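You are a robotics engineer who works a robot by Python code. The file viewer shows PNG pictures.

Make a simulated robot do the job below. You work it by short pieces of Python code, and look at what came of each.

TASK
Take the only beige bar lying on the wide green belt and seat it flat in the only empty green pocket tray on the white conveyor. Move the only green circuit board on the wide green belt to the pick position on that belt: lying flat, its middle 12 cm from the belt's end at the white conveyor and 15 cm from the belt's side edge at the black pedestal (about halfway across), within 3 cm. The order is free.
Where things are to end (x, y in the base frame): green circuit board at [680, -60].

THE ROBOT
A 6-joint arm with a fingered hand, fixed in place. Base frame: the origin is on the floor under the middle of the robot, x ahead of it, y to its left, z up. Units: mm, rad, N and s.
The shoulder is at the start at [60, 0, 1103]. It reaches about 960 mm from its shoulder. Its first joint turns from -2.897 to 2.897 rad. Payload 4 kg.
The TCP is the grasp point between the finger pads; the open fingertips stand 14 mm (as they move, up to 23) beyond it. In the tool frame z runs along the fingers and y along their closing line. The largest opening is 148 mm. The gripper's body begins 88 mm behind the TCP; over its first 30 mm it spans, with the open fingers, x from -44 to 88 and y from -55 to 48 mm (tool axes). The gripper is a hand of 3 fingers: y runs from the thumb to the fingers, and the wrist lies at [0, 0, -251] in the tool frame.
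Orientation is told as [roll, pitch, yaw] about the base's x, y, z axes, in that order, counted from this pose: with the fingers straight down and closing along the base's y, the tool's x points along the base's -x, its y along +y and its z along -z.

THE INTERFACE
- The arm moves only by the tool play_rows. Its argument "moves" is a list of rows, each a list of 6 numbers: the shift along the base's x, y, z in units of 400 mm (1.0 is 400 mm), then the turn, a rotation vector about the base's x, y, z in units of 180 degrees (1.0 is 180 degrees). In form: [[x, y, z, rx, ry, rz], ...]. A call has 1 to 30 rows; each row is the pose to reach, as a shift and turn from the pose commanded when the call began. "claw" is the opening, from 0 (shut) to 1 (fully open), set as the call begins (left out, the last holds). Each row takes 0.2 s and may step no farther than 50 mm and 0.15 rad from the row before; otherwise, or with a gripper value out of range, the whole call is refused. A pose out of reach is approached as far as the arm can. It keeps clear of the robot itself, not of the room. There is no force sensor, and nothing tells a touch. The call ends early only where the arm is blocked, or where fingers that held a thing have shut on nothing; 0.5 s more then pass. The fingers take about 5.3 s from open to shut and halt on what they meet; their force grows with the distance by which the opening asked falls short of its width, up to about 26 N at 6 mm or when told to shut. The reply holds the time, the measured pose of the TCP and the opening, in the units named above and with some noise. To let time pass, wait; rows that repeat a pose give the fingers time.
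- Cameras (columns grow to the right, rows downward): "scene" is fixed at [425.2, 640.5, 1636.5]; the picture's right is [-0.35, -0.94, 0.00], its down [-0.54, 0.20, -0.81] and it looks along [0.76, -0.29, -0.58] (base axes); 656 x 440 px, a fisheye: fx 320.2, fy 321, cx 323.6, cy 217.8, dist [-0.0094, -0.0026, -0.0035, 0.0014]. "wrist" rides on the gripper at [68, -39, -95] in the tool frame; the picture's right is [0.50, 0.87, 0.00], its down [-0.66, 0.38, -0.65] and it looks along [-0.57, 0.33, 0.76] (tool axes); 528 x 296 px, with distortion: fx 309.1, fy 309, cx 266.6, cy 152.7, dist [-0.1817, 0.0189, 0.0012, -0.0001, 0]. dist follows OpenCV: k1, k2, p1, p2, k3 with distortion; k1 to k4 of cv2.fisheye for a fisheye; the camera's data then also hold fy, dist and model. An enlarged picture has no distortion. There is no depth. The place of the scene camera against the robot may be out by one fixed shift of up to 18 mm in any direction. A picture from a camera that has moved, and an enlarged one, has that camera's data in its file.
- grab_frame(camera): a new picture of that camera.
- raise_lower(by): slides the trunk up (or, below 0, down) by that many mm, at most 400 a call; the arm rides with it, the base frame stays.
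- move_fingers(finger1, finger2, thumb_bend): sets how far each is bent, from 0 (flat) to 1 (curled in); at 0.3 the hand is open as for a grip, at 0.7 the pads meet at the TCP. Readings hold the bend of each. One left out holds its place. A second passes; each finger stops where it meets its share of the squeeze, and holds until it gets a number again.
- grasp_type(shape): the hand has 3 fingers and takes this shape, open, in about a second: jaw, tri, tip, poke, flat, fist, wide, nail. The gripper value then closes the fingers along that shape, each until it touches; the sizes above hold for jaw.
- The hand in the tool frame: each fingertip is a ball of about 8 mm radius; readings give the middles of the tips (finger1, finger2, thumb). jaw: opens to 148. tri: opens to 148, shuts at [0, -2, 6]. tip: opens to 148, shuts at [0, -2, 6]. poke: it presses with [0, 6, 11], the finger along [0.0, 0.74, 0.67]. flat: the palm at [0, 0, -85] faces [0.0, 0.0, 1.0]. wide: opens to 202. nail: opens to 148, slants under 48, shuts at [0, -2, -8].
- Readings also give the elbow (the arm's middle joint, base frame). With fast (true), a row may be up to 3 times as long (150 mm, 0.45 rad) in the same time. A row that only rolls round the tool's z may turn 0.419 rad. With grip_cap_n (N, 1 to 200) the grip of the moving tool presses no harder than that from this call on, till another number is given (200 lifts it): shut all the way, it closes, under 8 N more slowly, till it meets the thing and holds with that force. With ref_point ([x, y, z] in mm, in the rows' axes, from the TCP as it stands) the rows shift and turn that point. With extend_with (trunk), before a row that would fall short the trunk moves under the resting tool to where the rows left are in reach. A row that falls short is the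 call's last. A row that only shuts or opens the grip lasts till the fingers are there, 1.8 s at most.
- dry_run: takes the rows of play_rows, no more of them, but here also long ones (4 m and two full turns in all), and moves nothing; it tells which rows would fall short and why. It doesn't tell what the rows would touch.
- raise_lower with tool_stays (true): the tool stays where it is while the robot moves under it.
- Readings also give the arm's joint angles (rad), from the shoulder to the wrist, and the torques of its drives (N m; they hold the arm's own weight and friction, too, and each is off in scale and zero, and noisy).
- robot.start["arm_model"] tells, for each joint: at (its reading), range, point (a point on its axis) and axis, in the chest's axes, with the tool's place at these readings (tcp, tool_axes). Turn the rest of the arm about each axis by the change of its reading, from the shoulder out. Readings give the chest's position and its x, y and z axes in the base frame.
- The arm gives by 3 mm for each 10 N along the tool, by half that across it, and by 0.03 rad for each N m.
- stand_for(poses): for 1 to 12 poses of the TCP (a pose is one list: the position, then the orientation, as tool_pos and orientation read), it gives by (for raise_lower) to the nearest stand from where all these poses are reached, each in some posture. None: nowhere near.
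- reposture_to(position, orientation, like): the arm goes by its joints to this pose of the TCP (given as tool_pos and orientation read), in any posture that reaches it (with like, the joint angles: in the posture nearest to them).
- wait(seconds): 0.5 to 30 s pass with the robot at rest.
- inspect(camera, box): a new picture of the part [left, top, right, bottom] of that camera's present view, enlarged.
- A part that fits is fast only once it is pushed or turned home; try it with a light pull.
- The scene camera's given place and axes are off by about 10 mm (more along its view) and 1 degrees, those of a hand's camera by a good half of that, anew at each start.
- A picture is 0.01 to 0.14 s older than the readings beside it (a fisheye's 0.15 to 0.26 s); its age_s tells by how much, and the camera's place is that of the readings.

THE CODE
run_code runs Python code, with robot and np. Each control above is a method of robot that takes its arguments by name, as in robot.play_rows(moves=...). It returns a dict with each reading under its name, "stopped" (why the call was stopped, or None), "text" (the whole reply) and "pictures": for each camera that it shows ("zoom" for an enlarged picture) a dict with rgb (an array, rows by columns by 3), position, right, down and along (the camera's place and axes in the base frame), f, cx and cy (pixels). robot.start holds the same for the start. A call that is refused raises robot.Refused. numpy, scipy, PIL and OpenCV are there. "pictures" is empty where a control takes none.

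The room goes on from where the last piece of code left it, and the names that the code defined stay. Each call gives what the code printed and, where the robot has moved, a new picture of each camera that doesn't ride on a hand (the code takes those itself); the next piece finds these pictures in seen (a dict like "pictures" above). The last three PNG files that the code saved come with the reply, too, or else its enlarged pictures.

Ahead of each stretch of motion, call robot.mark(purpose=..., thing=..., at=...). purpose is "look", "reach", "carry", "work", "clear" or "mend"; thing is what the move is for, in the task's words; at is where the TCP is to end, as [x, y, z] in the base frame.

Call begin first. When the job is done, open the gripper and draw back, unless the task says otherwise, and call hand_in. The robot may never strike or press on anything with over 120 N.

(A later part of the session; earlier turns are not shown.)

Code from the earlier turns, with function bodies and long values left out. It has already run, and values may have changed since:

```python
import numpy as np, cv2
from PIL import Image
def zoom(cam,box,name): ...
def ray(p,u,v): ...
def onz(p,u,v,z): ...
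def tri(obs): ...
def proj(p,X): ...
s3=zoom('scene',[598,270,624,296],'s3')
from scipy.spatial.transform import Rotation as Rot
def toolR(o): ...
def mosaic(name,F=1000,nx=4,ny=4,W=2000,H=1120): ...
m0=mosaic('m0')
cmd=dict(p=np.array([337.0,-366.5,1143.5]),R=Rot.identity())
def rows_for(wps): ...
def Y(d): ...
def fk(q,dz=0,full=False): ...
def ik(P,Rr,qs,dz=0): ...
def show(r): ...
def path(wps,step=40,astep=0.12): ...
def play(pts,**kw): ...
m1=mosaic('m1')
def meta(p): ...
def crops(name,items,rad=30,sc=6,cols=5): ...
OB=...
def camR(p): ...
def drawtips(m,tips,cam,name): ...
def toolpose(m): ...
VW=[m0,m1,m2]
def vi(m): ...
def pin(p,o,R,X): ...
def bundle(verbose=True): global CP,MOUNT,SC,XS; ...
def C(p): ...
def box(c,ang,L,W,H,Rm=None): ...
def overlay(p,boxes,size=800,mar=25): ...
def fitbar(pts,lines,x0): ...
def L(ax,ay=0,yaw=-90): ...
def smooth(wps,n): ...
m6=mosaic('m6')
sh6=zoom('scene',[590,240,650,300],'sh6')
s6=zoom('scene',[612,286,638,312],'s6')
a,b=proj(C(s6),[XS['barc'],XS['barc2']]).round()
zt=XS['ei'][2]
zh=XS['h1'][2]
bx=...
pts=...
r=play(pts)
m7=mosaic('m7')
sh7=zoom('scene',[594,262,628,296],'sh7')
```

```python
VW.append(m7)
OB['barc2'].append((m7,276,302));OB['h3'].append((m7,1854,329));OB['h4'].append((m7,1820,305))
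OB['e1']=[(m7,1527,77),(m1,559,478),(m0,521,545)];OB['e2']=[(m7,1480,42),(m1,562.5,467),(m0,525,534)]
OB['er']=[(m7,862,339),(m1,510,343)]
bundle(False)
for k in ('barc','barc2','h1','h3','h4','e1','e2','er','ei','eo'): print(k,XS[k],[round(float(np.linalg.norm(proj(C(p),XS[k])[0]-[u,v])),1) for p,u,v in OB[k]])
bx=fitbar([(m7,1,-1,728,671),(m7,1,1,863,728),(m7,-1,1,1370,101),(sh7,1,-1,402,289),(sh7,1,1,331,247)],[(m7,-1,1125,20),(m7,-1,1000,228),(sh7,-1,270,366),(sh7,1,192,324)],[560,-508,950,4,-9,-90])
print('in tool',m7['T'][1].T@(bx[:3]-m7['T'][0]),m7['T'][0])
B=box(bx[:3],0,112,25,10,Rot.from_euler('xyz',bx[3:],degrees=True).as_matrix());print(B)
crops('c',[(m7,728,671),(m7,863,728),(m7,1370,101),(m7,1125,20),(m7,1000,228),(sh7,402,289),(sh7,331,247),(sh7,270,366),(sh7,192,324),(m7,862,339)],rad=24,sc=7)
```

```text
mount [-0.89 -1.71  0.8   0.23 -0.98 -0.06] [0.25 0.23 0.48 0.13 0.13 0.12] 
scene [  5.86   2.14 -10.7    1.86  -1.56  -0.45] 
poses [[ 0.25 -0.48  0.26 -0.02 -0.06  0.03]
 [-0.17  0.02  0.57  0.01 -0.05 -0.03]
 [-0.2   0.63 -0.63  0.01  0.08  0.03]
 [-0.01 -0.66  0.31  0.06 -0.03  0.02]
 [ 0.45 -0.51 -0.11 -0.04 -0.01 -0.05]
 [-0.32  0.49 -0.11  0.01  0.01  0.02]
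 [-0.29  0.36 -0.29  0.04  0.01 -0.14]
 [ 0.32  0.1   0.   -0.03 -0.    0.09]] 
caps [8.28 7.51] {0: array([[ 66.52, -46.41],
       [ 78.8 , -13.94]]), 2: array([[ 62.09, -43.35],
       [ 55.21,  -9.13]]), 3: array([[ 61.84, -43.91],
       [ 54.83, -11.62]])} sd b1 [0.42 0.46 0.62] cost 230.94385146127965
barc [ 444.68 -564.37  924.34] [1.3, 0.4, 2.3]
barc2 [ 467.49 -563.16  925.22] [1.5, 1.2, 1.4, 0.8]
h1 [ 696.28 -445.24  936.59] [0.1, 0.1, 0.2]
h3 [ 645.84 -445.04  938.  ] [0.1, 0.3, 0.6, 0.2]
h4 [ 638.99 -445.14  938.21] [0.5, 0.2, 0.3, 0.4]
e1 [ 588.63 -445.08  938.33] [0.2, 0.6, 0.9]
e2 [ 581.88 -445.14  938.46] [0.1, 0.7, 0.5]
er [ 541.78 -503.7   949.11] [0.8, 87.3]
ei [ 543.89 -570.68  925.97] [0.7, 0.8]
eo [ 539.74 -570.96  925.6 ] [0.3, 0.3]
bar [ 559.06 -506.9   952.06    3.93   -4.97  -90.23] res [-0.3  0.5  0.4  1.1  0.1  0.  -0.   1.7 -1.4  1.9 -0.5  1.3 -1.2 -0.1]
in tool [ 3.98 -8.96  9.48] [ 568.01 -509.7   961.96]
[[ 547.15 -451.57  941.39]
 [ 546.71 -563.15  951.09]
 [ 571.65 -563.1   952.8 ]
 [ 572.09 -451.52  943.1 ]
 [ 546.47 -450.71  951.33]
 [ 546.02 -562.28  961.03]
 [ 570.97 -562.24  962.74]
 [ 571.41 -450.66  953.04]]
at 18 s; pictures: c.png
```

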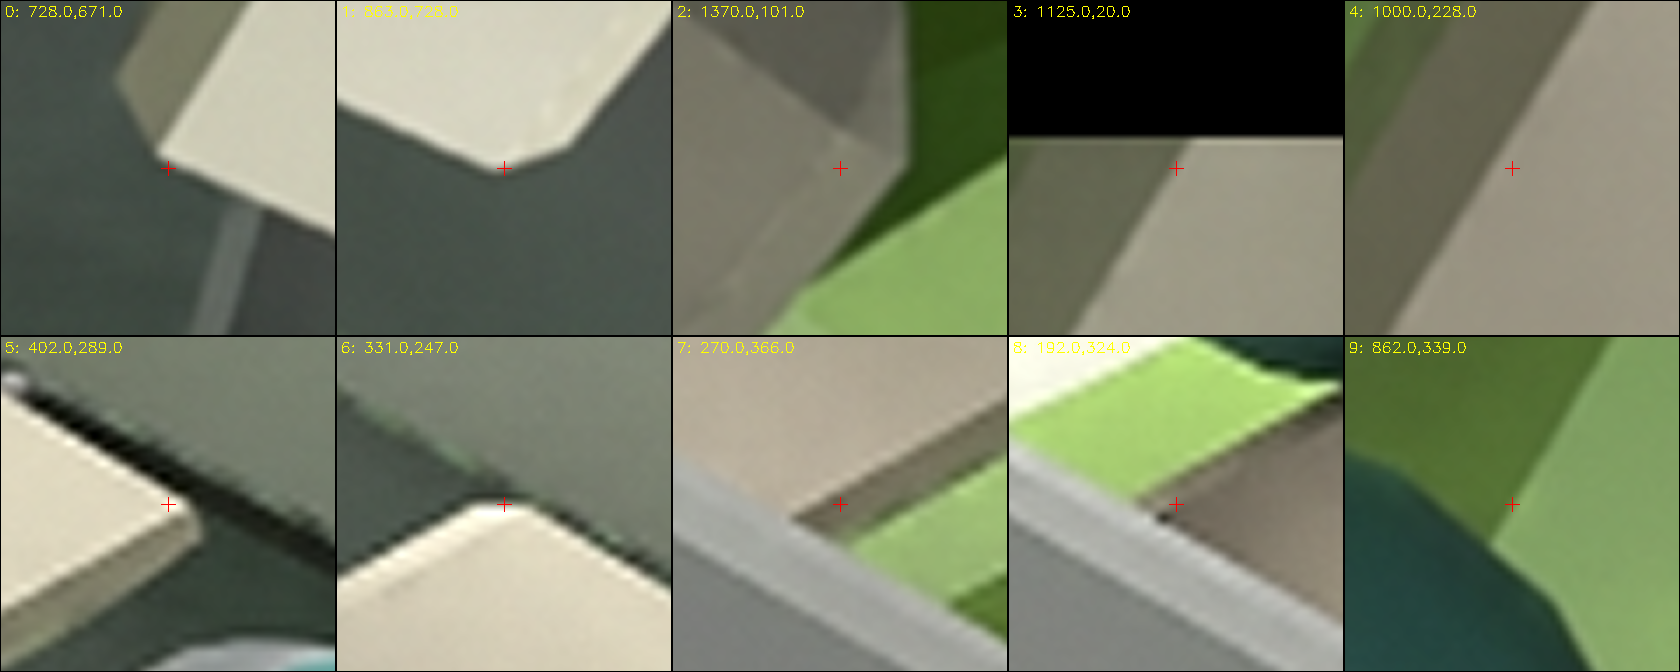

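```python
del OB['er'];bundle(False)
for n,a,b in [('-x top outer',(1612,147),(1738,377)),('-x top inner',(1636,168),(1767,398)),('-x start outer',(1502,228),(1577,460)),('-x start inner',(1525,246),(1605,476)),('+x start inner',(1634,320),(1741,550)),('+x start outer',(1654,336),(1763,566)),('+x top inner',(1765,263),(1921,504)),('bar corner',(1732,192),(1868,409)),('base',(1634,24),(1744,208))]:
    print(n,tri([(C(m6),*a),(C(m7),*b)]))
for k in ('barc','barc2','h1','h2','h3','h4','e1','e2','ei','eo'): print(k,XS[k])
crops('c',[(m6,1700,200),(m7,1830,430),(m7,1380,130),(m7,1010,150),(m6,1010,150),(m1,540,410)],rad=160,sc=2,cols=3)
```

```text
mount [-0.9  -1.69  0.81  0.24 -0.98 -0.07] [0.25 0.23 0.48 0.13 0.13 0.12] 
scene [  5.63   2.3  -10.76   1.85  -1.58  -0.44] 
poses [[ 0.22 -0.47  0.27 -0.02 -0.06  0.02]
 [-0.21  0.06  0.45  0.03 -0.06 -0.04]
 [-0.21  0.63 -0.63  0.01  0.07  0.03]
 [-0.01 -0.66  0.3   0.05 -0.03  0.02]
 [ 0.45 -0.52 -0.12 -0.04 -0.01 -0.05]
 [-0.32  0.49 -0.12  0.01  0.01  0.02]
 [-0.26  0.35 -0.27  0.04  0.01 -0.14]
 [ 0.38  0.07  0.08 -0.02  0.02  0.11]] 
caps [8.27 7.51] {0: array([[ 66.52, -46.4 ],
       [ 78.79, -13.94]]), 2: array([[ 62.09, -43.34],
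       [ 55.21,  -9.11]]), 3: array([[ 61.84, -43.9 ],
       [ 54.84, -11.6 ]])} sd b1 [0.42 0.46 0.62] cost 58.71022291006075
-x top outer (array([ 642.24, -456.89,  937.14]), [0.2, 0.2])
-x top inner (array([ 649.65, -457.3 ,  935.97]), [0.3, 0.3])
-x start outer (array([ 642.36, -478.36,  932.45]), [0.2, 0.2])
-x start inner (array([ 650.32, -479.13,  930.48]), [0.1, 0.1])
+x start inner (array([ 683.03, -478.96,  928.96]), [0.4, 0.4])
+x start outer (array([ 690.39, -479.56,  928.21]), [0.3, 0.3])
+x top inner (array([ 684.46, -456.89,  936.39]), [0.2, 0.2])
bar corner (array([ 677.96, -453.61,  922.67]), [0.1, 0.1])
base (array([ 644.7 , -445.14,  909.36]), [0.0, 0.0])
barc [ 444.7  -564.42  924.32]
barc2 [ 467.54 -563.16  925.3 ]
h1 [ 696.51 -445.27  936.39]
h2 [ 689.4  -445.3   936.62]
h3 [ 645.81 -445.05  938.1 ]
h4 [ 638.97 -445.15  938.3 ]
e1 [ 588.88 -445.15  938.03]
e2 [ 582.1  -445.22  938.19]
ei [ 543.92 -570.68  926.02]
eo [ 539.77 -570.95  925.65]
at 18 s; pictures: c.png
```

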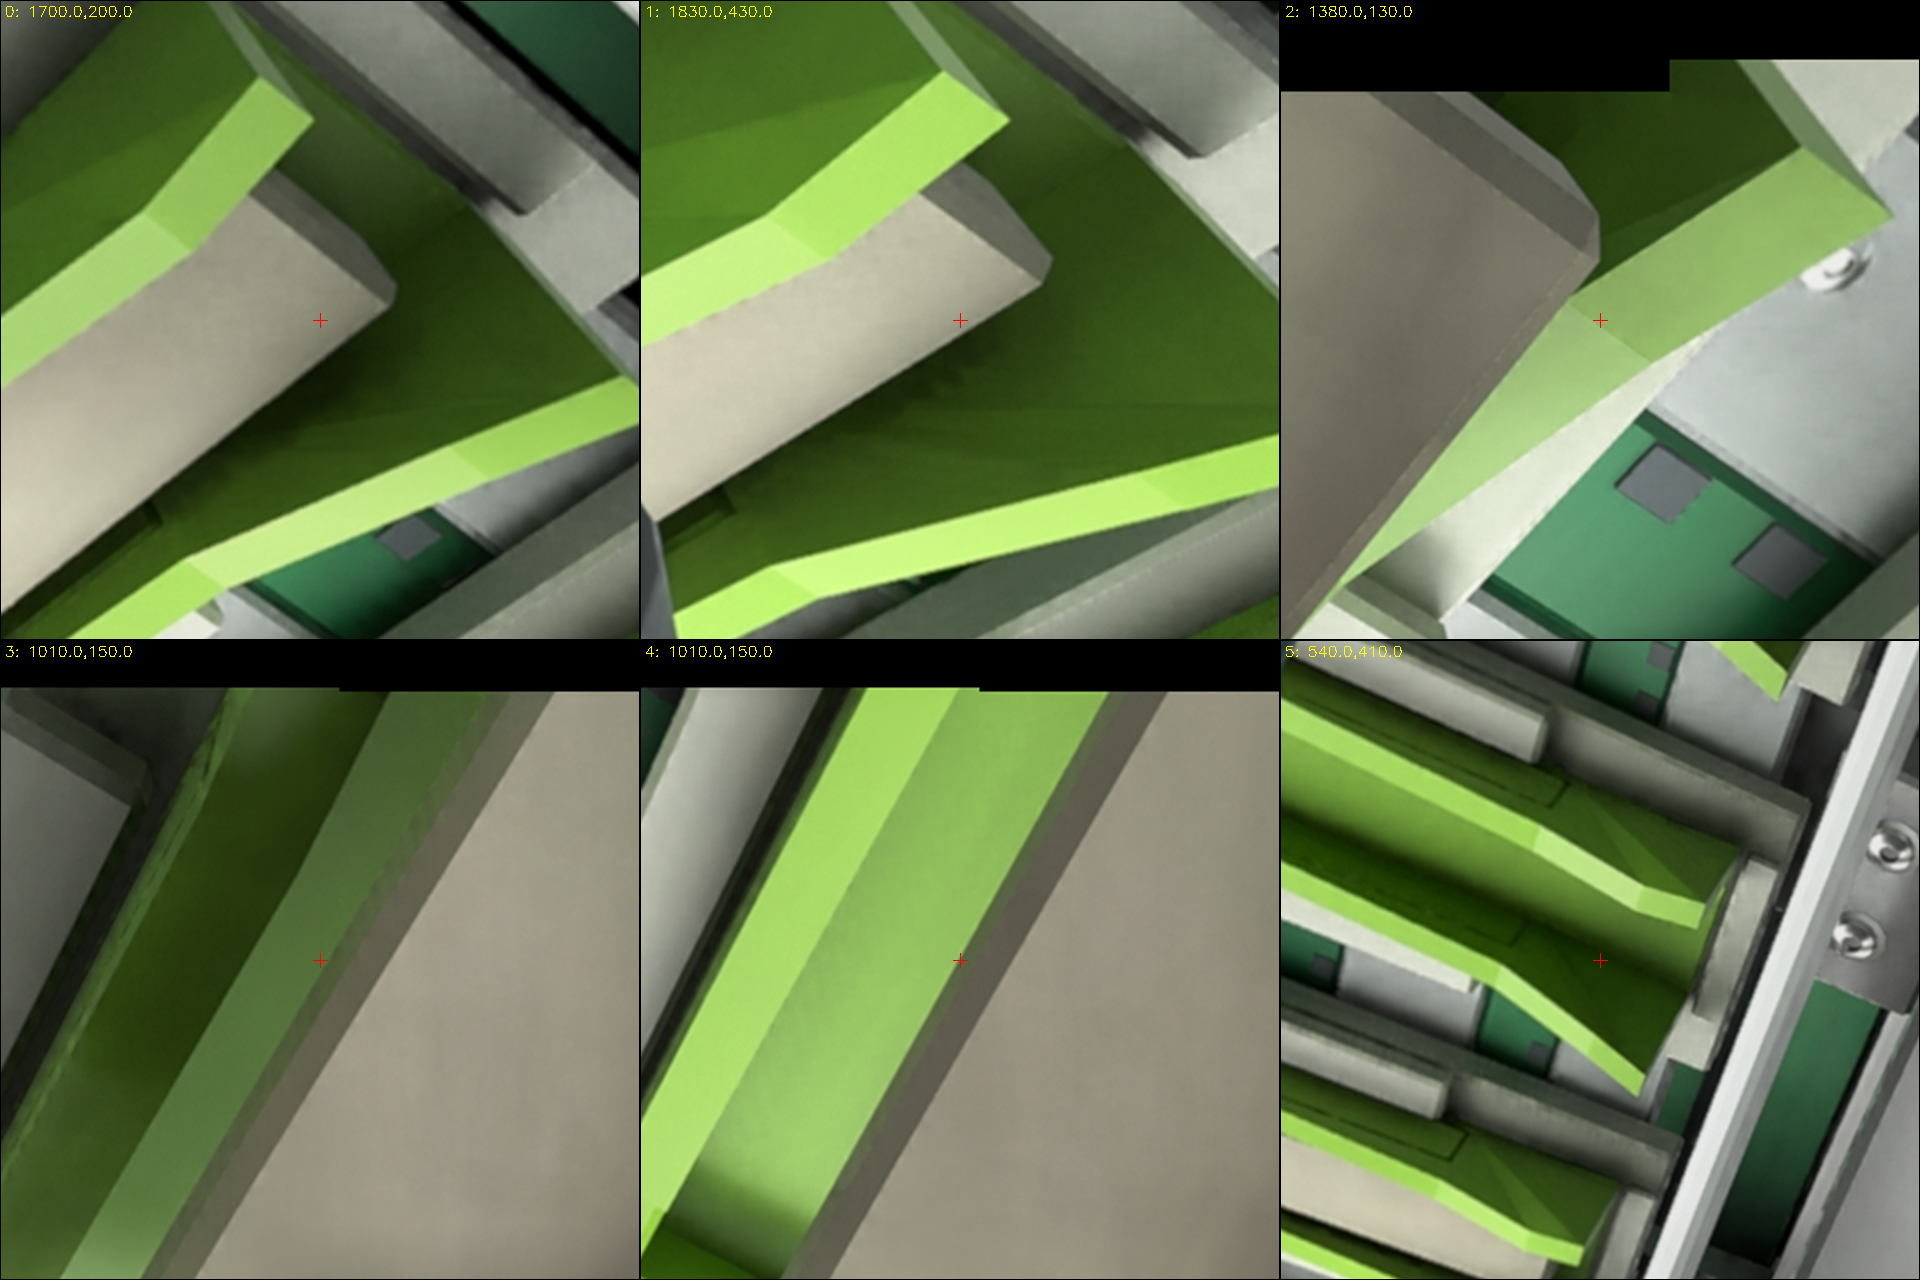

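```python
r=play([([569.7,-509.8,956.5],L(7)),([569.9,-510,952.5],L(7))])
m8=mosaic('m8');m8['r']=r
sh8=zoom('scene',[594,262,628,296],'sh8')
```

```text
{'stopped': None, 'time_s': 18.3, 'tool_pos': [569.1, -510.9, 953.5], 'orientation': [0.0, -0.122, -1.572], 'gripper_width': 30.5, 'fingertips': [[9.0, 9.1, 1.8], [-6.6, 9.0, 2.0], [0.2, -27.2, 6.0]], 'bend': [0.69, 0.7, 0.59], 'joint angles': [0.756, 1.272, 0.0, 0.494, -0.545, 1.538, -1.183], 'chest position': [-0.1, -1.3, 1148.3]}
sh8 6.07 times; it has an f, cx and cy of its own (656, 656, 3) 1944.8 -2247.1 -227.4
at 18 s; pictures: scene, m8.png, sh8.png
```

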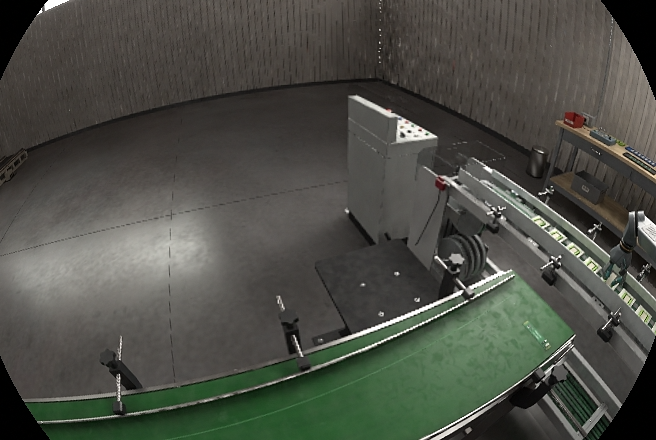

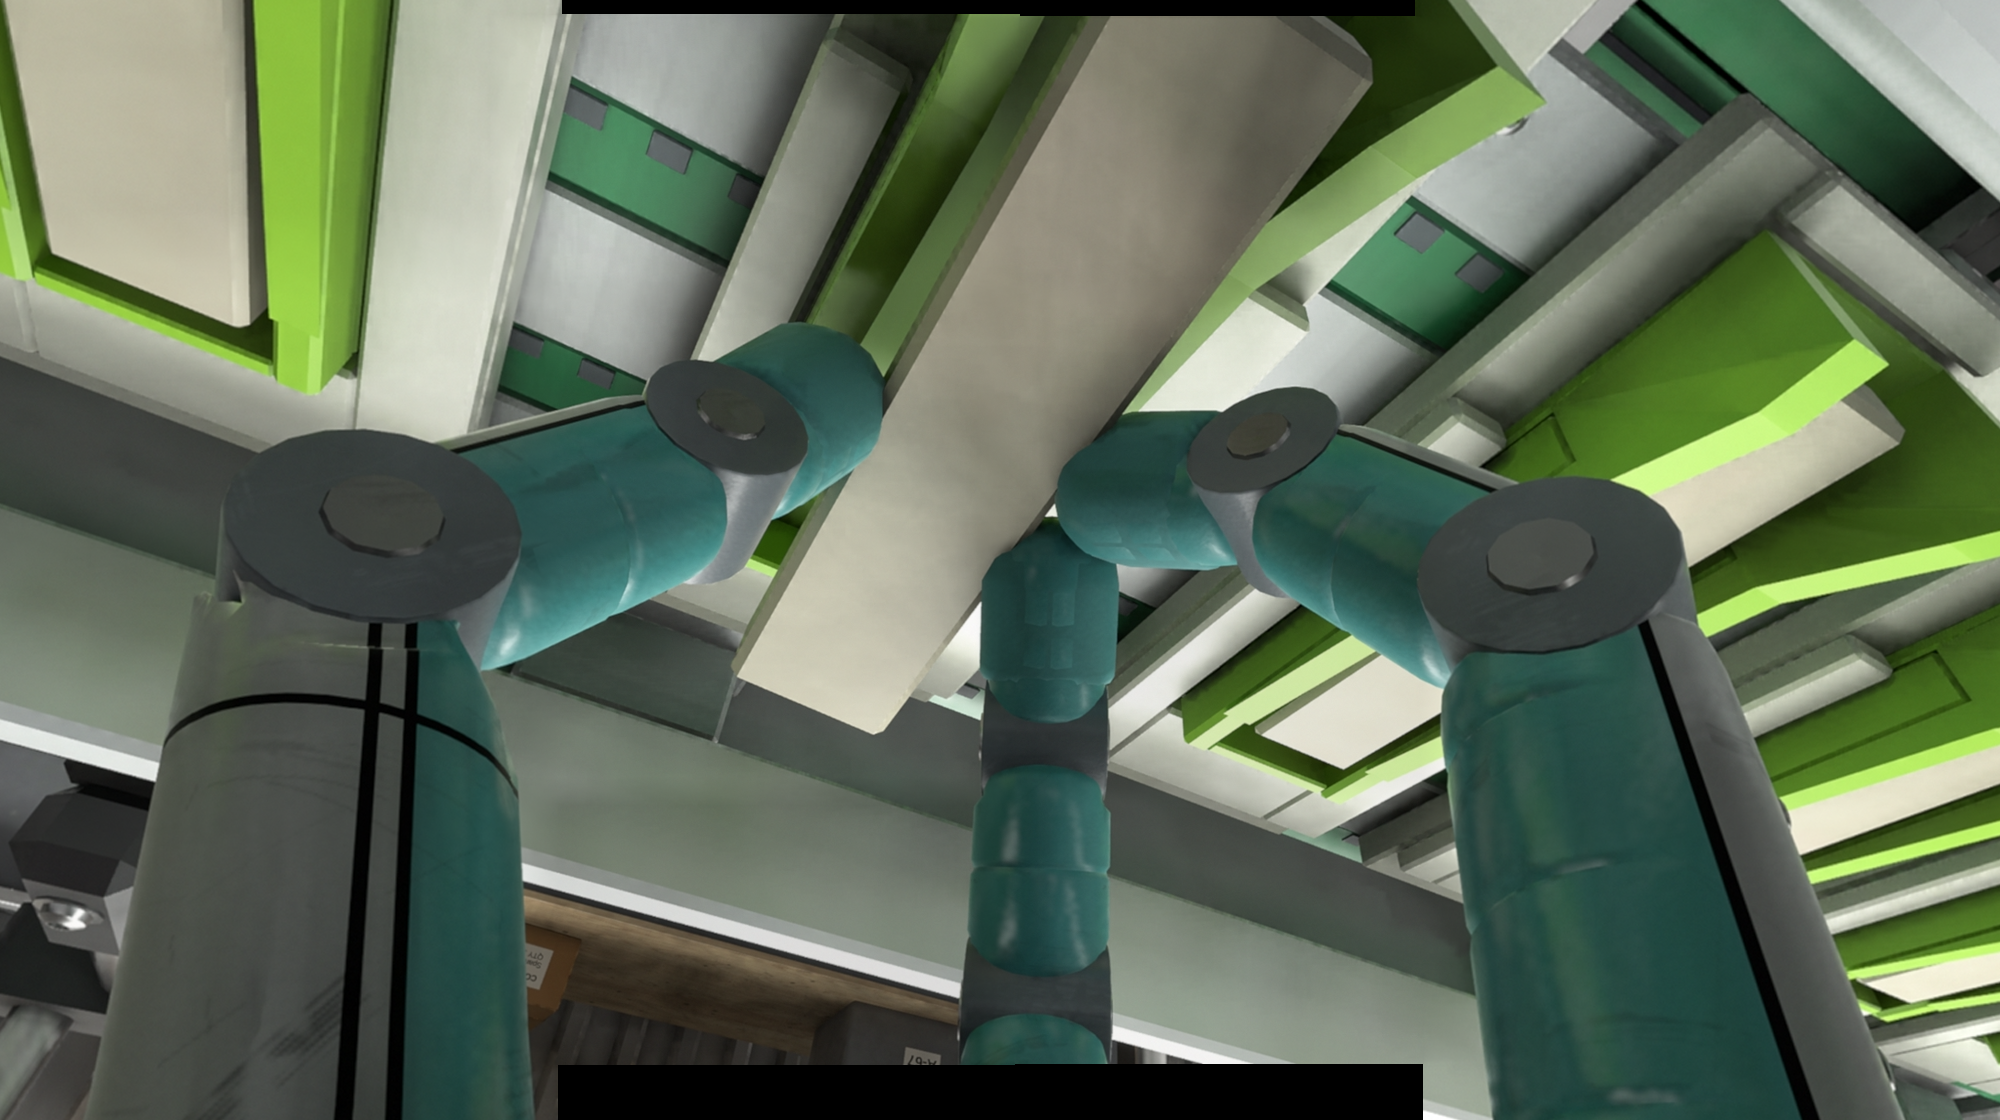

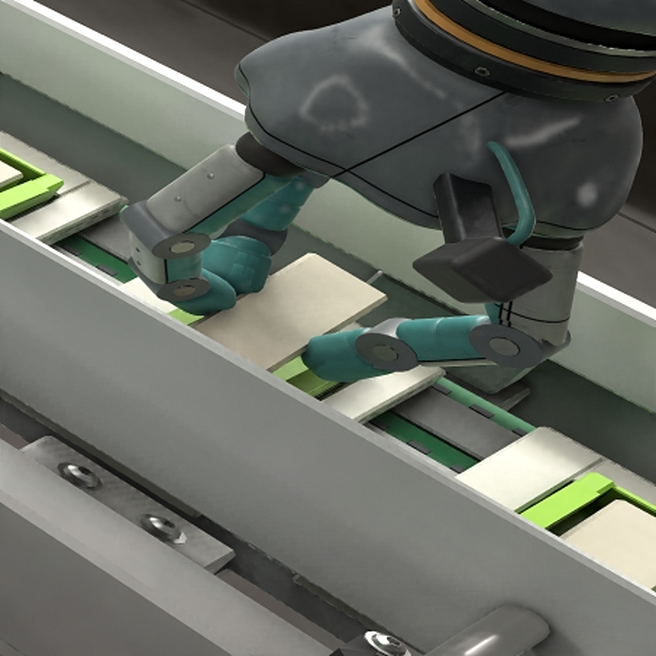

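```python
VW.append(m8)
OB['barc2'].append((m8,233,326));OB['h3'].append((m8,1888,364));OB['h4'].append((m8,1852,339));OB['e1'].append((m8,1546,102));OB['e2'].append((m8,1496,65));OB['barc'].append((m8,54,255))
bundle(False)
for k in ('barc','barc2','h1','h3','h4','e1','e2','ei','eo'): print(k,XS[k],[round(float(np.linalg.norm(proj(C(p),XS[k])[0]-[u,v])),1) for p,u,v in OB[k]])
bx=fitbar([(m8,1,-1,738,677),(m8,1,1,875,734),(m8,-1,1,1362,78),(sh8,1,-1,385,295),(sh8,1,1,311,253.5)],[(m8,-1,1108,20),(sh8,-1,268,369),(sh8,1,197,325)],[560,-508,943,4,-9,-90])
print('in tool',m8['T'][1].T@(bx[:3]-m8['T'][0]),m8['T'][0])
B=box(bx[:3],0,112,25,10,Rot.from_euler('xyz',bx[3:],degrees=True).as_matrix());print(B[:4])
print('+x wall',onz(C(m8),1370,145,937.5),onz(C(m8),1415,178,937.5),onz(C(m8),1256,290,929),'-x wall outer',onz(C(m8),862,339,928),onz(C(m8),1003,103,929))
print('ramp start +x outer',tri([(C(m8),1256,290),(C(m1),486.5,422)]))
print('end wall outer',onz(C(m8),746,565,925),onz(C(m8),772,577,925),'left tray end wall inner',onz(C(m8),40,266,925),onz(C(m8),270,362,925))
crops('c',[(m8,738,677),(m8,875,734),(m8,1362,78),(m8,1108,20),(sh8,385,295),(sh8,311,253.5),(sh8,268,369),(sh8,197,325),(m8,1256,290),(m8,765,560)],rad=24,sc=7)
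```

```text
mount [-0.9  -1.69  0.82  0.22 -0.98 -0.06] [0.24 0.22 0.47 0.13 0.12 0.12] 
scene [  5.81   2.04 -10.37   1.9   -1.57  -0.46] 
poses [[ 0.15 -0.46  0.24 -0.01 -0.05  0.01]
 [-0.26  0.07  0.37  0.05 -0.05 -0.06]
 [-0.22  0.63 -0.63  0.01  0.08  0.03]
 [-0.01 -0.66  0.3   0.06 -0.03  0.02]
 [ 0.45 -0.51 -0.11 -0.04 -0.01 -0.05]
 [-0.32  0.49 -0.12  0.01  0.01  0.02]
 [-0.36  0.36 -0.44  0.05  0.01 -0.16]
 [ 0.29  0.11 -0.07 -0.    0.02  0.04]
 [ 0.27 -0.07  0.41 -0.04  0.04  0.13]] 
caps [8.28 7.52] {0: array([[ 66.51, -46.4 ],
       [ 78.78, -13.95]]), 2: array([[ 62.09, -43.35],
       [ 55.22,  -9.12]]), 3: array([[ 61.84, -43.91],
       [ 54.84, -11.63]])} sd b1 [0.42 0.46 0.62] cost 61.27637153986365
barc [ 444.65 -564.46  924.03] [0.9, 0.5, 2.5, 0.2]
barc2 [ 467.39 -563.04  925.04] [2.1, 1.0, 1.4, 0.0, 1.0]
h1 [ 696.46 -445.28  936.25] [0.1, 0.3, 0.3]
h3 [ 645.69 -445.03  938.06] [0.1, 0.3, 0.5, 0.2, 0.2]
h4 [ 638.91 -445.17  938.18] [0.7, 0.4, 0.5, 0.5, 0.3]
e1 [ 588.9  -445.13  937.86] [0.3, 0.4, 0.8, 0.2]
e2 [ 582.09 -445.19  938.02] [0.2, 0.4, 0.4, 0.1]
ei [ 543.85 -570.77  925.71] [0.7, 0.8]
eo [ 539.7  -571.04  925.34] [0.3, 0.3]
bar [ 560.49 -506.75  943.33    4.12   -6.55  -88.84] res [-2.7  1.9 -2.3  1.2  0.5 -0.2 -5.4  2.2 -3.4  2.4  0.8 -1.4 -1.1]
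in tool [ 4.54 -8.87  9.74] [ 569.38 -510.07  953.54]
[[ 547.27 -452.05  931.1 ]
 [ 549.52 -563.29  943.87]
 [ 574.45 -562.58  945.66]
 [ 572.2  -451.34  932.89]]
+x wall [ 578.01 -456.99  937.5 ] [ 584.38 -457.14  937.5 ] [ 583.58 -479.53  929.  ] -x wall outer [ 545.06 -513.47  928.  ] [ 545.5  -476.14  929.  ]
ramp start +x outer (array([ 584.21, -480.07,  927.73]), [0.0, 0.0])
end wall outer [ 547.42 -569.93  925.  ] [ 552.39 -570.33  925.  ] left tray end wall inner [ 443.37 -566.61  925.  ] [ 472.2  -567.23  925.  ]
at 18 s; pictures: c.png
```

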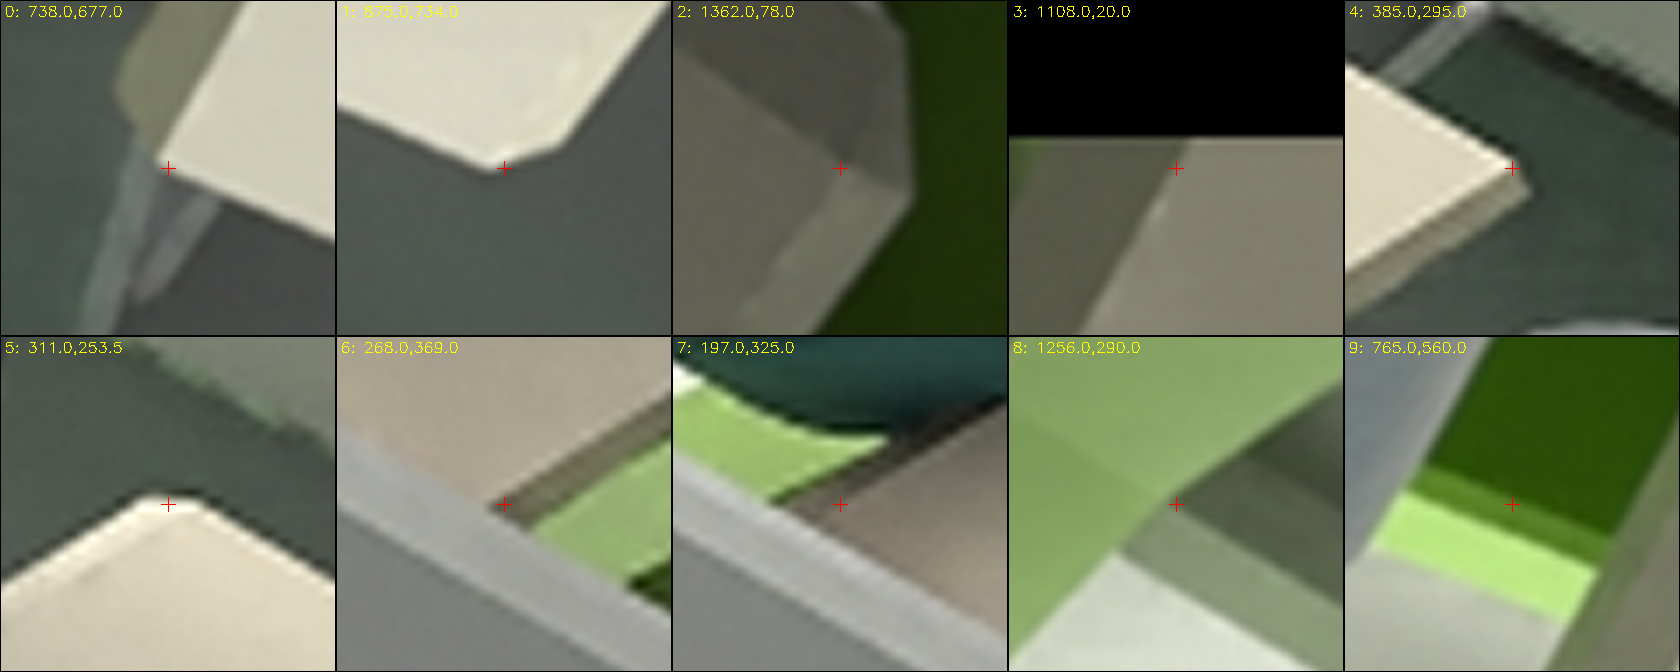

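```python
r=play([([569.9,-509.6,947.5],L(7)),([569.8,-509.4,943.5],L(7))])
m9=mosaic('m9');m9['r']=r
sh9=zoom('scene',[594,262,628,296],'sh9')
```

```text
{'stopped': None, 'time_s': 19.4, 'tool_pos': [569.2, -509.9, 943.4], 'orientation': [0.0, -0.122, -1.572], 'gripper_width': 30.3, 'fingertips': [[9.0, 9.1, 1.8], [-6.6, 9.0, 2.0], [0.2, -27.2, 6.0]], 'bend': [0.69, 0.7, 0.59], 'joint angles': [0.754, 1.276, 0.0, 0.515, -0.532, 1.506, -1.168], 'chest position': [-0.1, -1.3, 1148.3]}
sh9 6.07 times; it has an f, cx and cy of its own (656, 656, 3) 1944.8 -2247.1 -227.4
at 19 s; pictures: scene, m9.png, sh9.png
```

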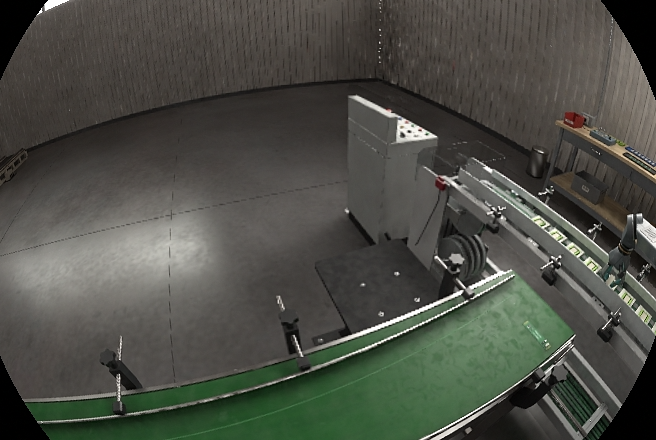

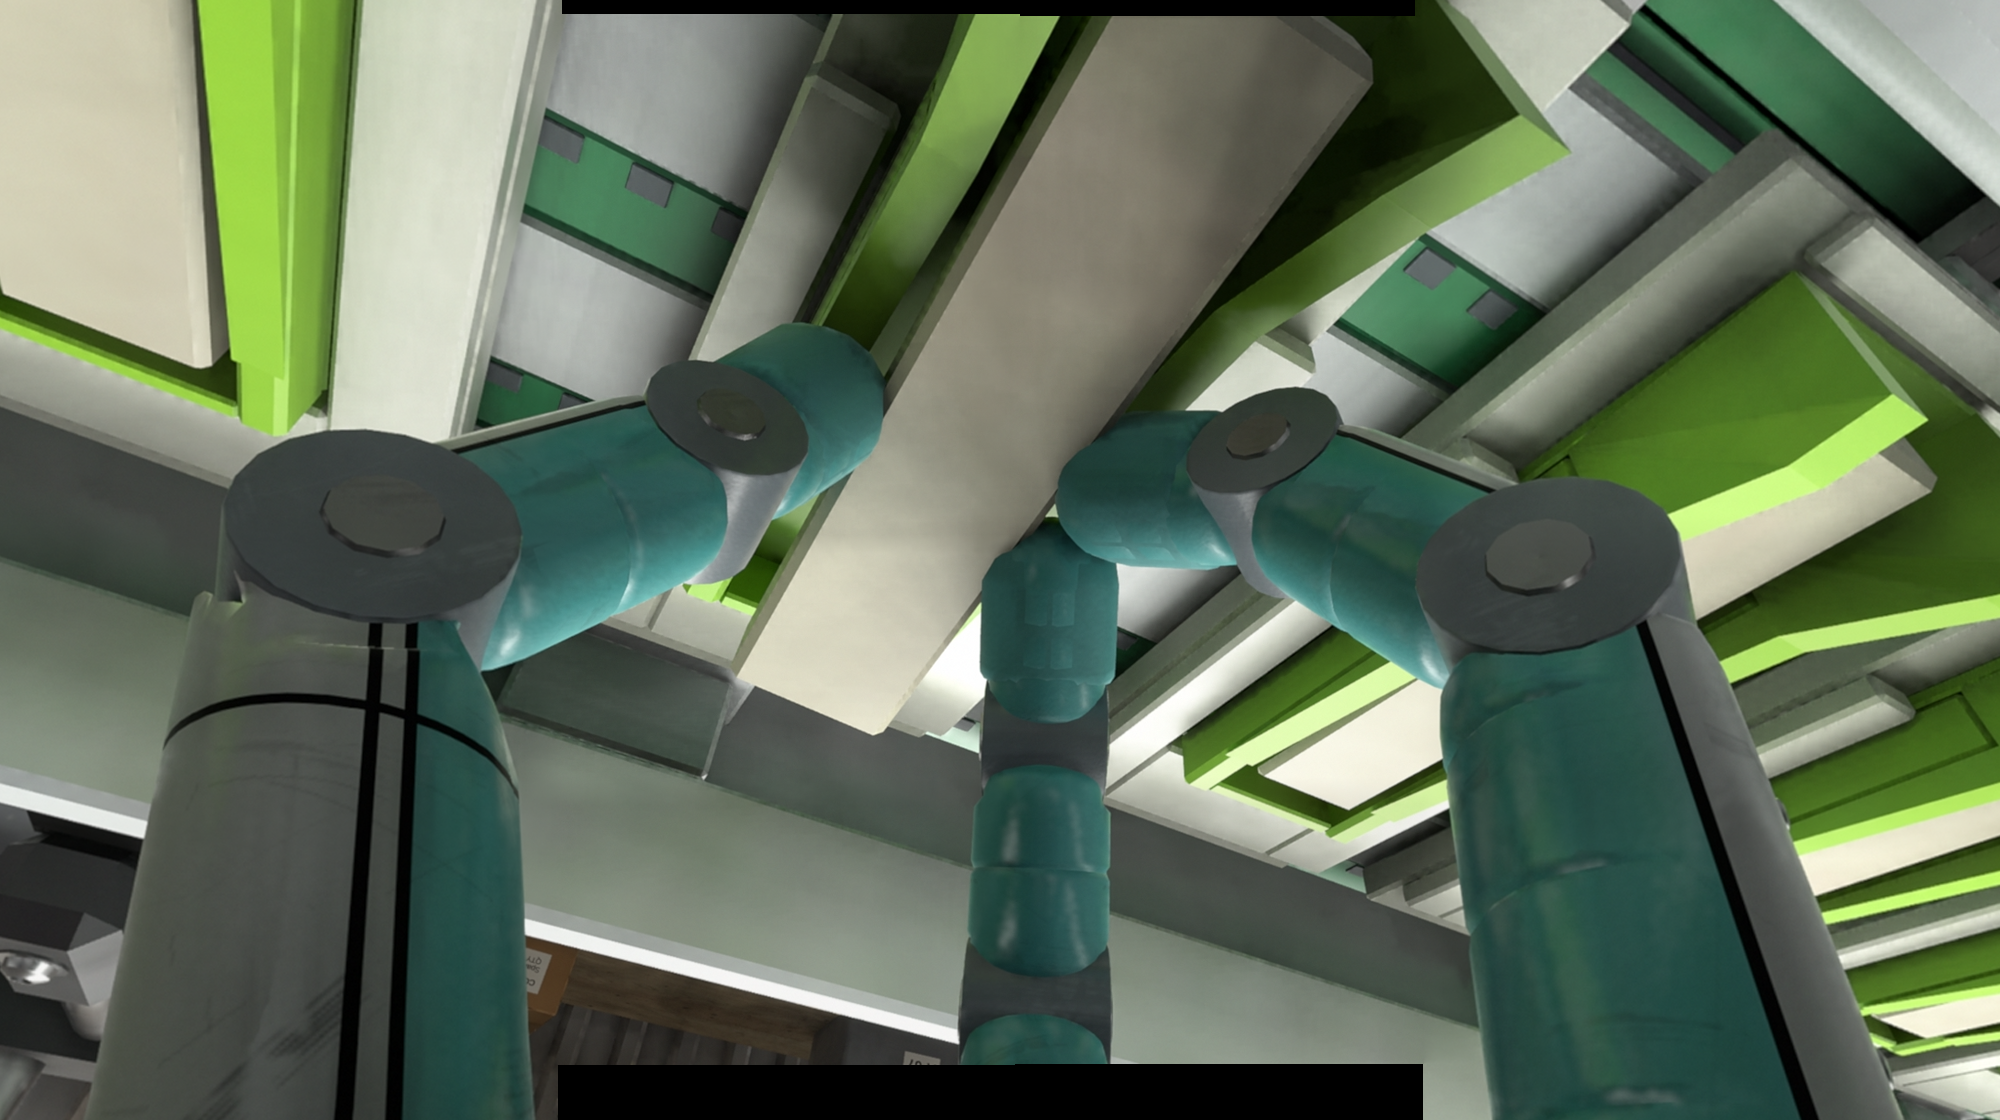

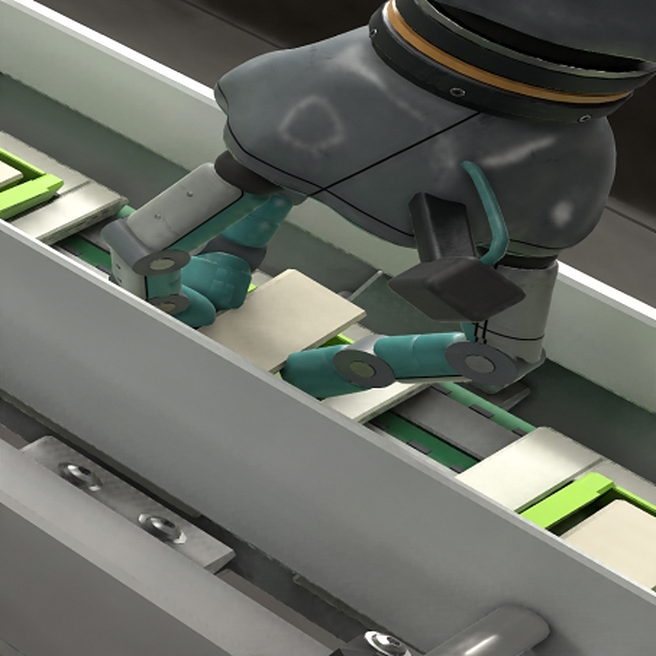

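```python
robot.mark(purpose='clear',thing='beige bar',at=[567,-508,1020])
r=play([(cmd['p'],cmd['R'])],claw=0.29)
m10=mosaic('m10');m10['r']=r
sh10=zoom('scene',[594,262,628,296],'sh10')
```

```text
{'stopped': None, 'time_s': 20.9, 'tool_pos': [570.0, -510.5, 946.6], 'orientation': [0.002, -0.122, -1.572], 'gripper_width': 42.1, 'fingertips': [[21.8, 13.4, 4.7], [-24.5, 15.3, 6.4], [0.3, -30.2, 6.2]], 'bend': [0.61, 0.59, 0.59], 'joint angles': [0.756, 1.274, 0.0, 0.511, -0.532, 1.51, -1.171], 'chest position': [-0.5, -1.2, 1148.3]}
sh10 6.07 times; it has an f, cx and cy of its own (656, 656, 3) 1944.8 -2247.1 -227.4
at 21 s; pictures: scene, m10.png, sh10.png
```

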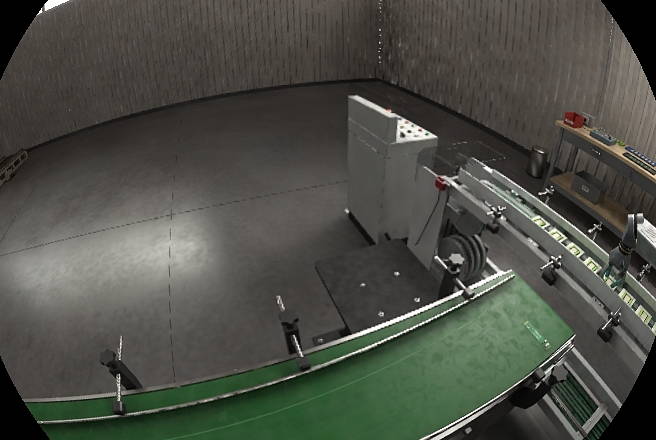

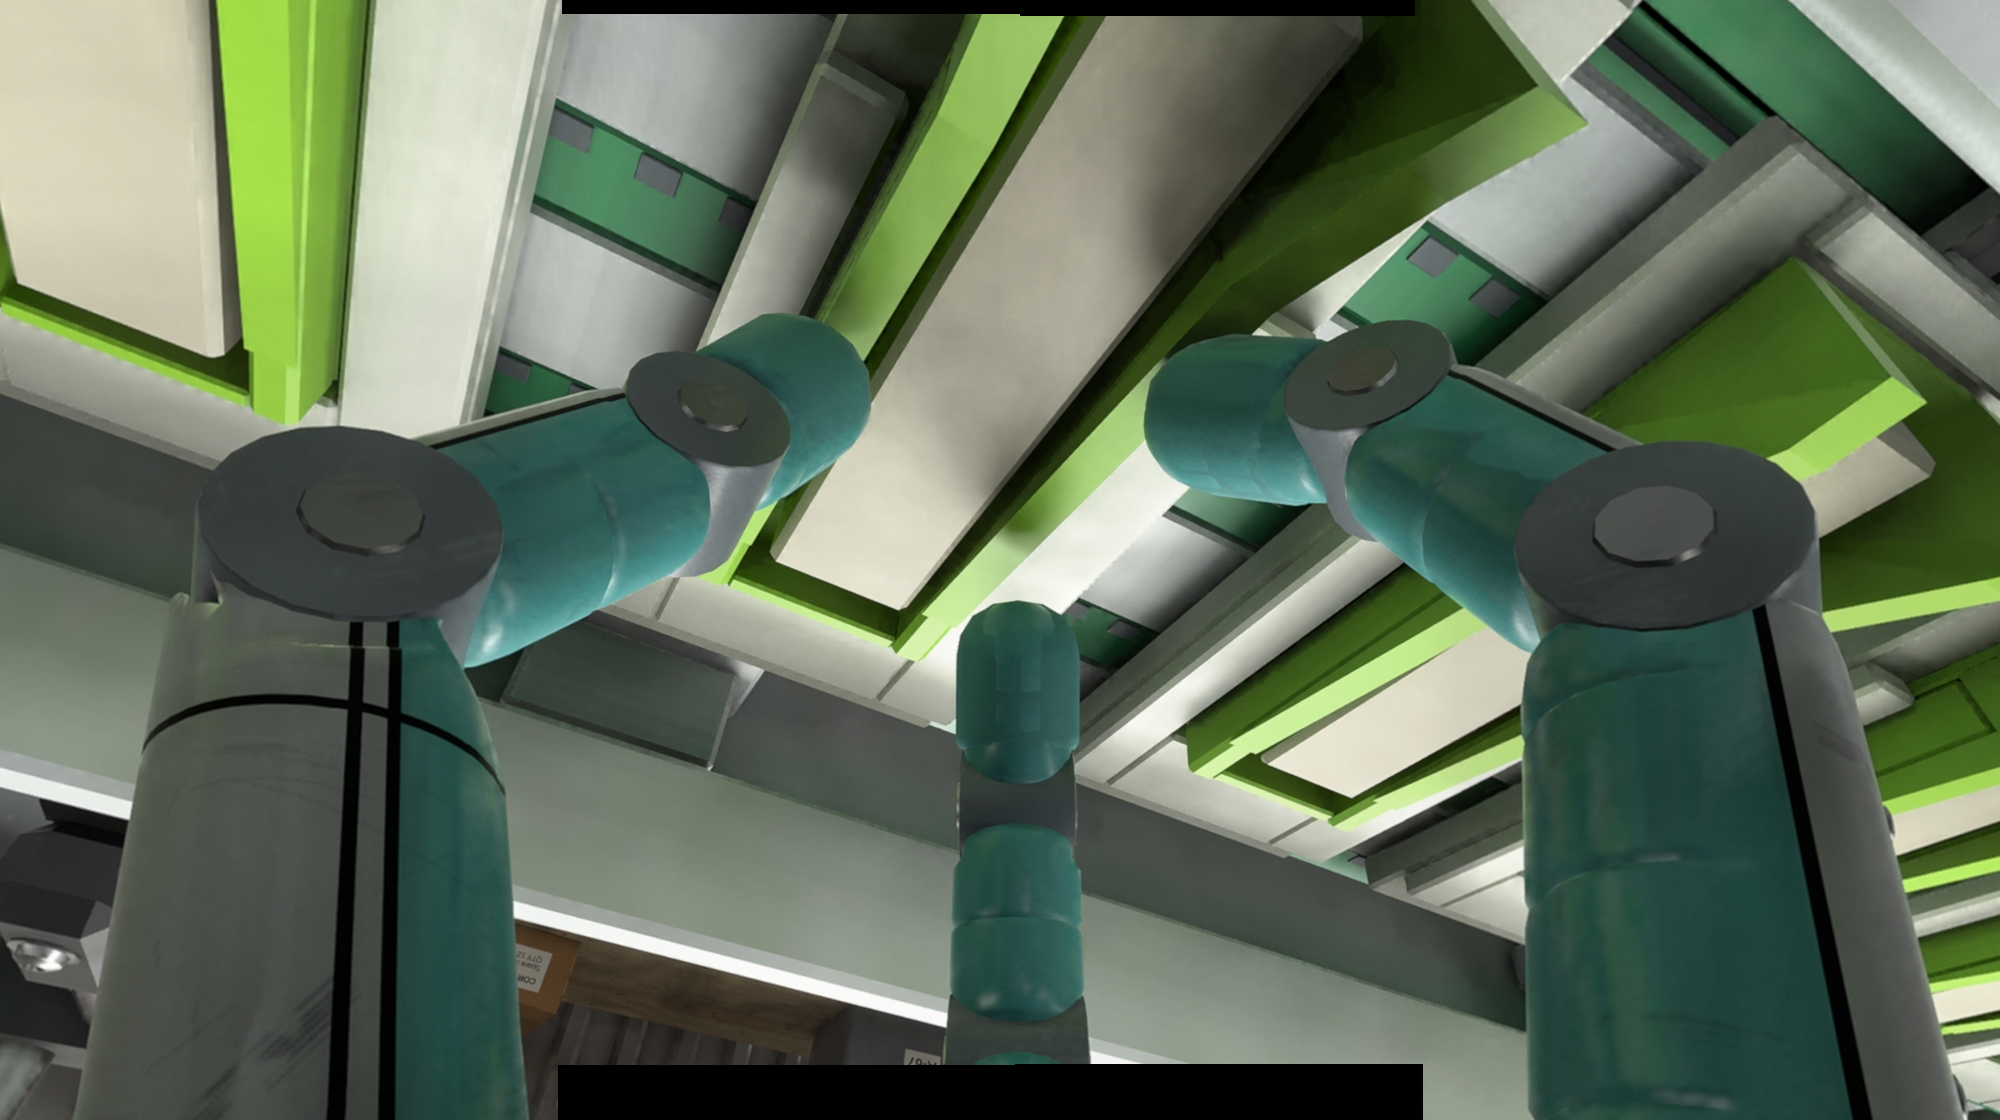

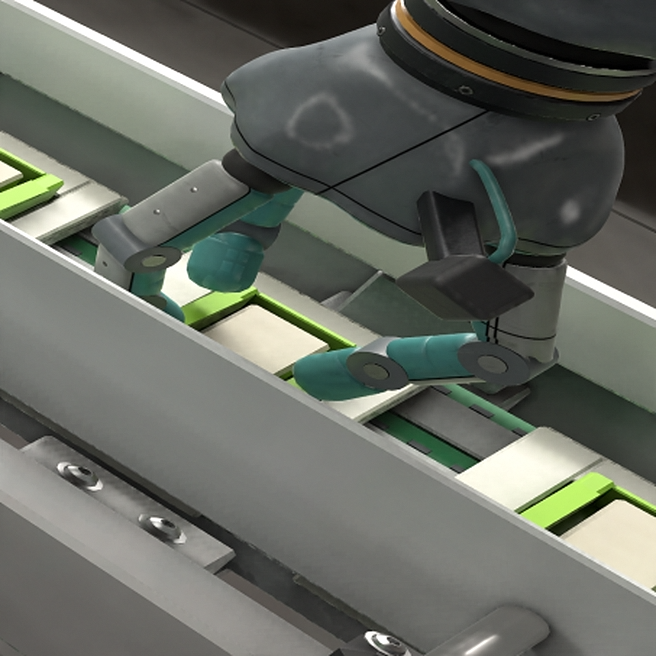

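```python
VW.append(m10)
OB['barc2'].append((m10,208,357));OB['h3'].append((m10,1927,401));OB['h4'].append((m10,1889,375));OB['e1'].append((m10,1588,123));OB['e2'].append((m10,1535,85))
bundle(False)
bx=fitbar([(m10,1,-1,776,561),(m10,1,1,899,610),(m10,-1,1,1354,34),(sh10,1,1,255,305)],[(m10,-1,1104,20),(m10,-1,900,361),(sh10,1,203,334),(sh10,-1,275,372)],[560,-508,920,0,0,-90])
print(XS['barc'],XS['barc2'])
print([onz(C(m10),*q,925) for q in [(776,561),(899,610),(1354,34)]])
bc=np.mean([XS[k] for k in('b1','b2','b3','b4')],0);d=XS['b1']+XS['b2']-XS['b3']-XS['b4'];print('board',bc,np.degrees(np.arctan2(d[1],d[0])),XS['sc1'])
sb=zoom('scene',[495,280,565,355],'sb')
```

```text
mount [-0.97 -1.71  0.84  0.19 -0.95 -0.08] [0.24 0.22 0.47 0.13 0.12 0.12] 
scene [  5.42   1.89 -10.22   1.92  -1.6   -0.43] 
poses [[ 0.21 -0.45  0.22 -0.01 -0.05 -0.01]
 [-0.2   0.07  0.38  0.03 -0.07 -0.07]
 [-0.21  0.62 -0.63  0.01  0.07  0.02]
 [-0.01 -0.64  0.31  0.06 -0.03  0.02]
 [ 0.44 -0.47 -0.11 -0.04 -0.01 -0.05]
 [-0.33  0.52 -0.11  0.01  0.01  0.02]
 [-0.21  0.42 -0.32  0.07 -0.02 -0.24]
 [ 0.44  0.3  -0.22 -0.08  0.06 -0.03]
 [ 0.46  0.11  0.2  -0.14  0.11  0.04]
 [-0.6  -0.52  0.23  0.19 -0.1   0.41]] 
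caps [8.21 7.49] {0: array([[ 66.49, -46.36],
       [ 78.75, -13.96]]), 2: array([[ 62.06, -43.31],
       [ 55.21,  -9.09]]), 3: array([[ 61.81, -43.87],
       [ 54.83, -11.62]])} sd b1 [0.42 0.46 0.62] cost 110.9839161416607
bar [ 561.31 -507.49  916.22    0.1    -0.71  -89.67] res [ 0.2  0.5 -0.3  0.6  0.1 -0.  -1.6  0.7 -0.6  1.9 -1.1  0.7]
[ 444.74 -564.41  923.82] [ 467.57 -563.03  924.95]
[array([ 549.54, -558.49,  925.  ]), array([ 571.67, -558.32,  925.  ]), array([ 570.55, -451.88,  925.  ])]
board [590.26 -37.32 939.28] 0.053634067123129854 [670.71  -4.84 937.94]
sb 4.68 times; it has an f, cx and cy of its own (656, 656, 3) 1499.8 -906.7 -279.2
at 21 s; pictures: sb.png
```

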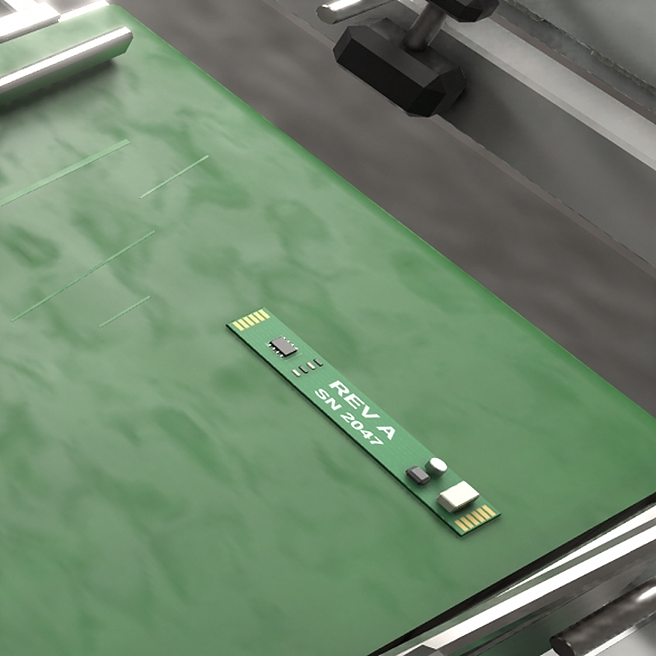

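```python
for k in ('e1','e2'): OB[k]=[o for o in OB[k] if o[0] is not m10]
robot.mark(purpose='clear',thing='beige bar',at=[566,-495,1035])
pts=[([569.8,-509.4,955],L(7)),([569.5,-509,978],L(7.3)),([568.5,-508,1005],L(7.8)),([567,-503,1025],L(7.8)),([566,-495,1035],L(7.5))]
print(robot.dry_run(moves=rows_for(pts))['text'])
r=play(pts)
m11=mosaic('m11');m11['r']=r
s3b=zoom('scene',[598,270,624,296],'s3b')
Image.fromarray(np.hstack([s3['rgb'],s3b['rgb']])).save('s3b.png')
```

```text
every row is in reach
fingertips at the last pose, as now bent (base frame): [[579.0, -474.0, 1028.0], [581.0, -521.0, 1033.0], [536.0, -496.0, 1030.0]]
{'stopped': None, 'time_s': 22.5, 'tool_pos': [566.1, -493.6, 1037.2], 'orientation': [-0.002, -0.129, -1.572], 'gripper_width': 42.8, 'fingertips': [[26.0, 14.8, 6.3], [-24.5, 15.3, 6.4], [0.3, -30.2, 6.2]], 'bend': [0.58, 0.59, 0.59], 'joint angles': [0.74, 1.127, 0.0, 0.552, -0.595, 1.648, -1.218], 'chest position': [-0.2, -1.2, 1148.3]}
s3b 7.64 times; it has an f, cx and cy of its own (656, 656, 3) 2447.2 -2904.6 -409.6
at 22 s; pictures: scene, m11.png, s3b.png
```

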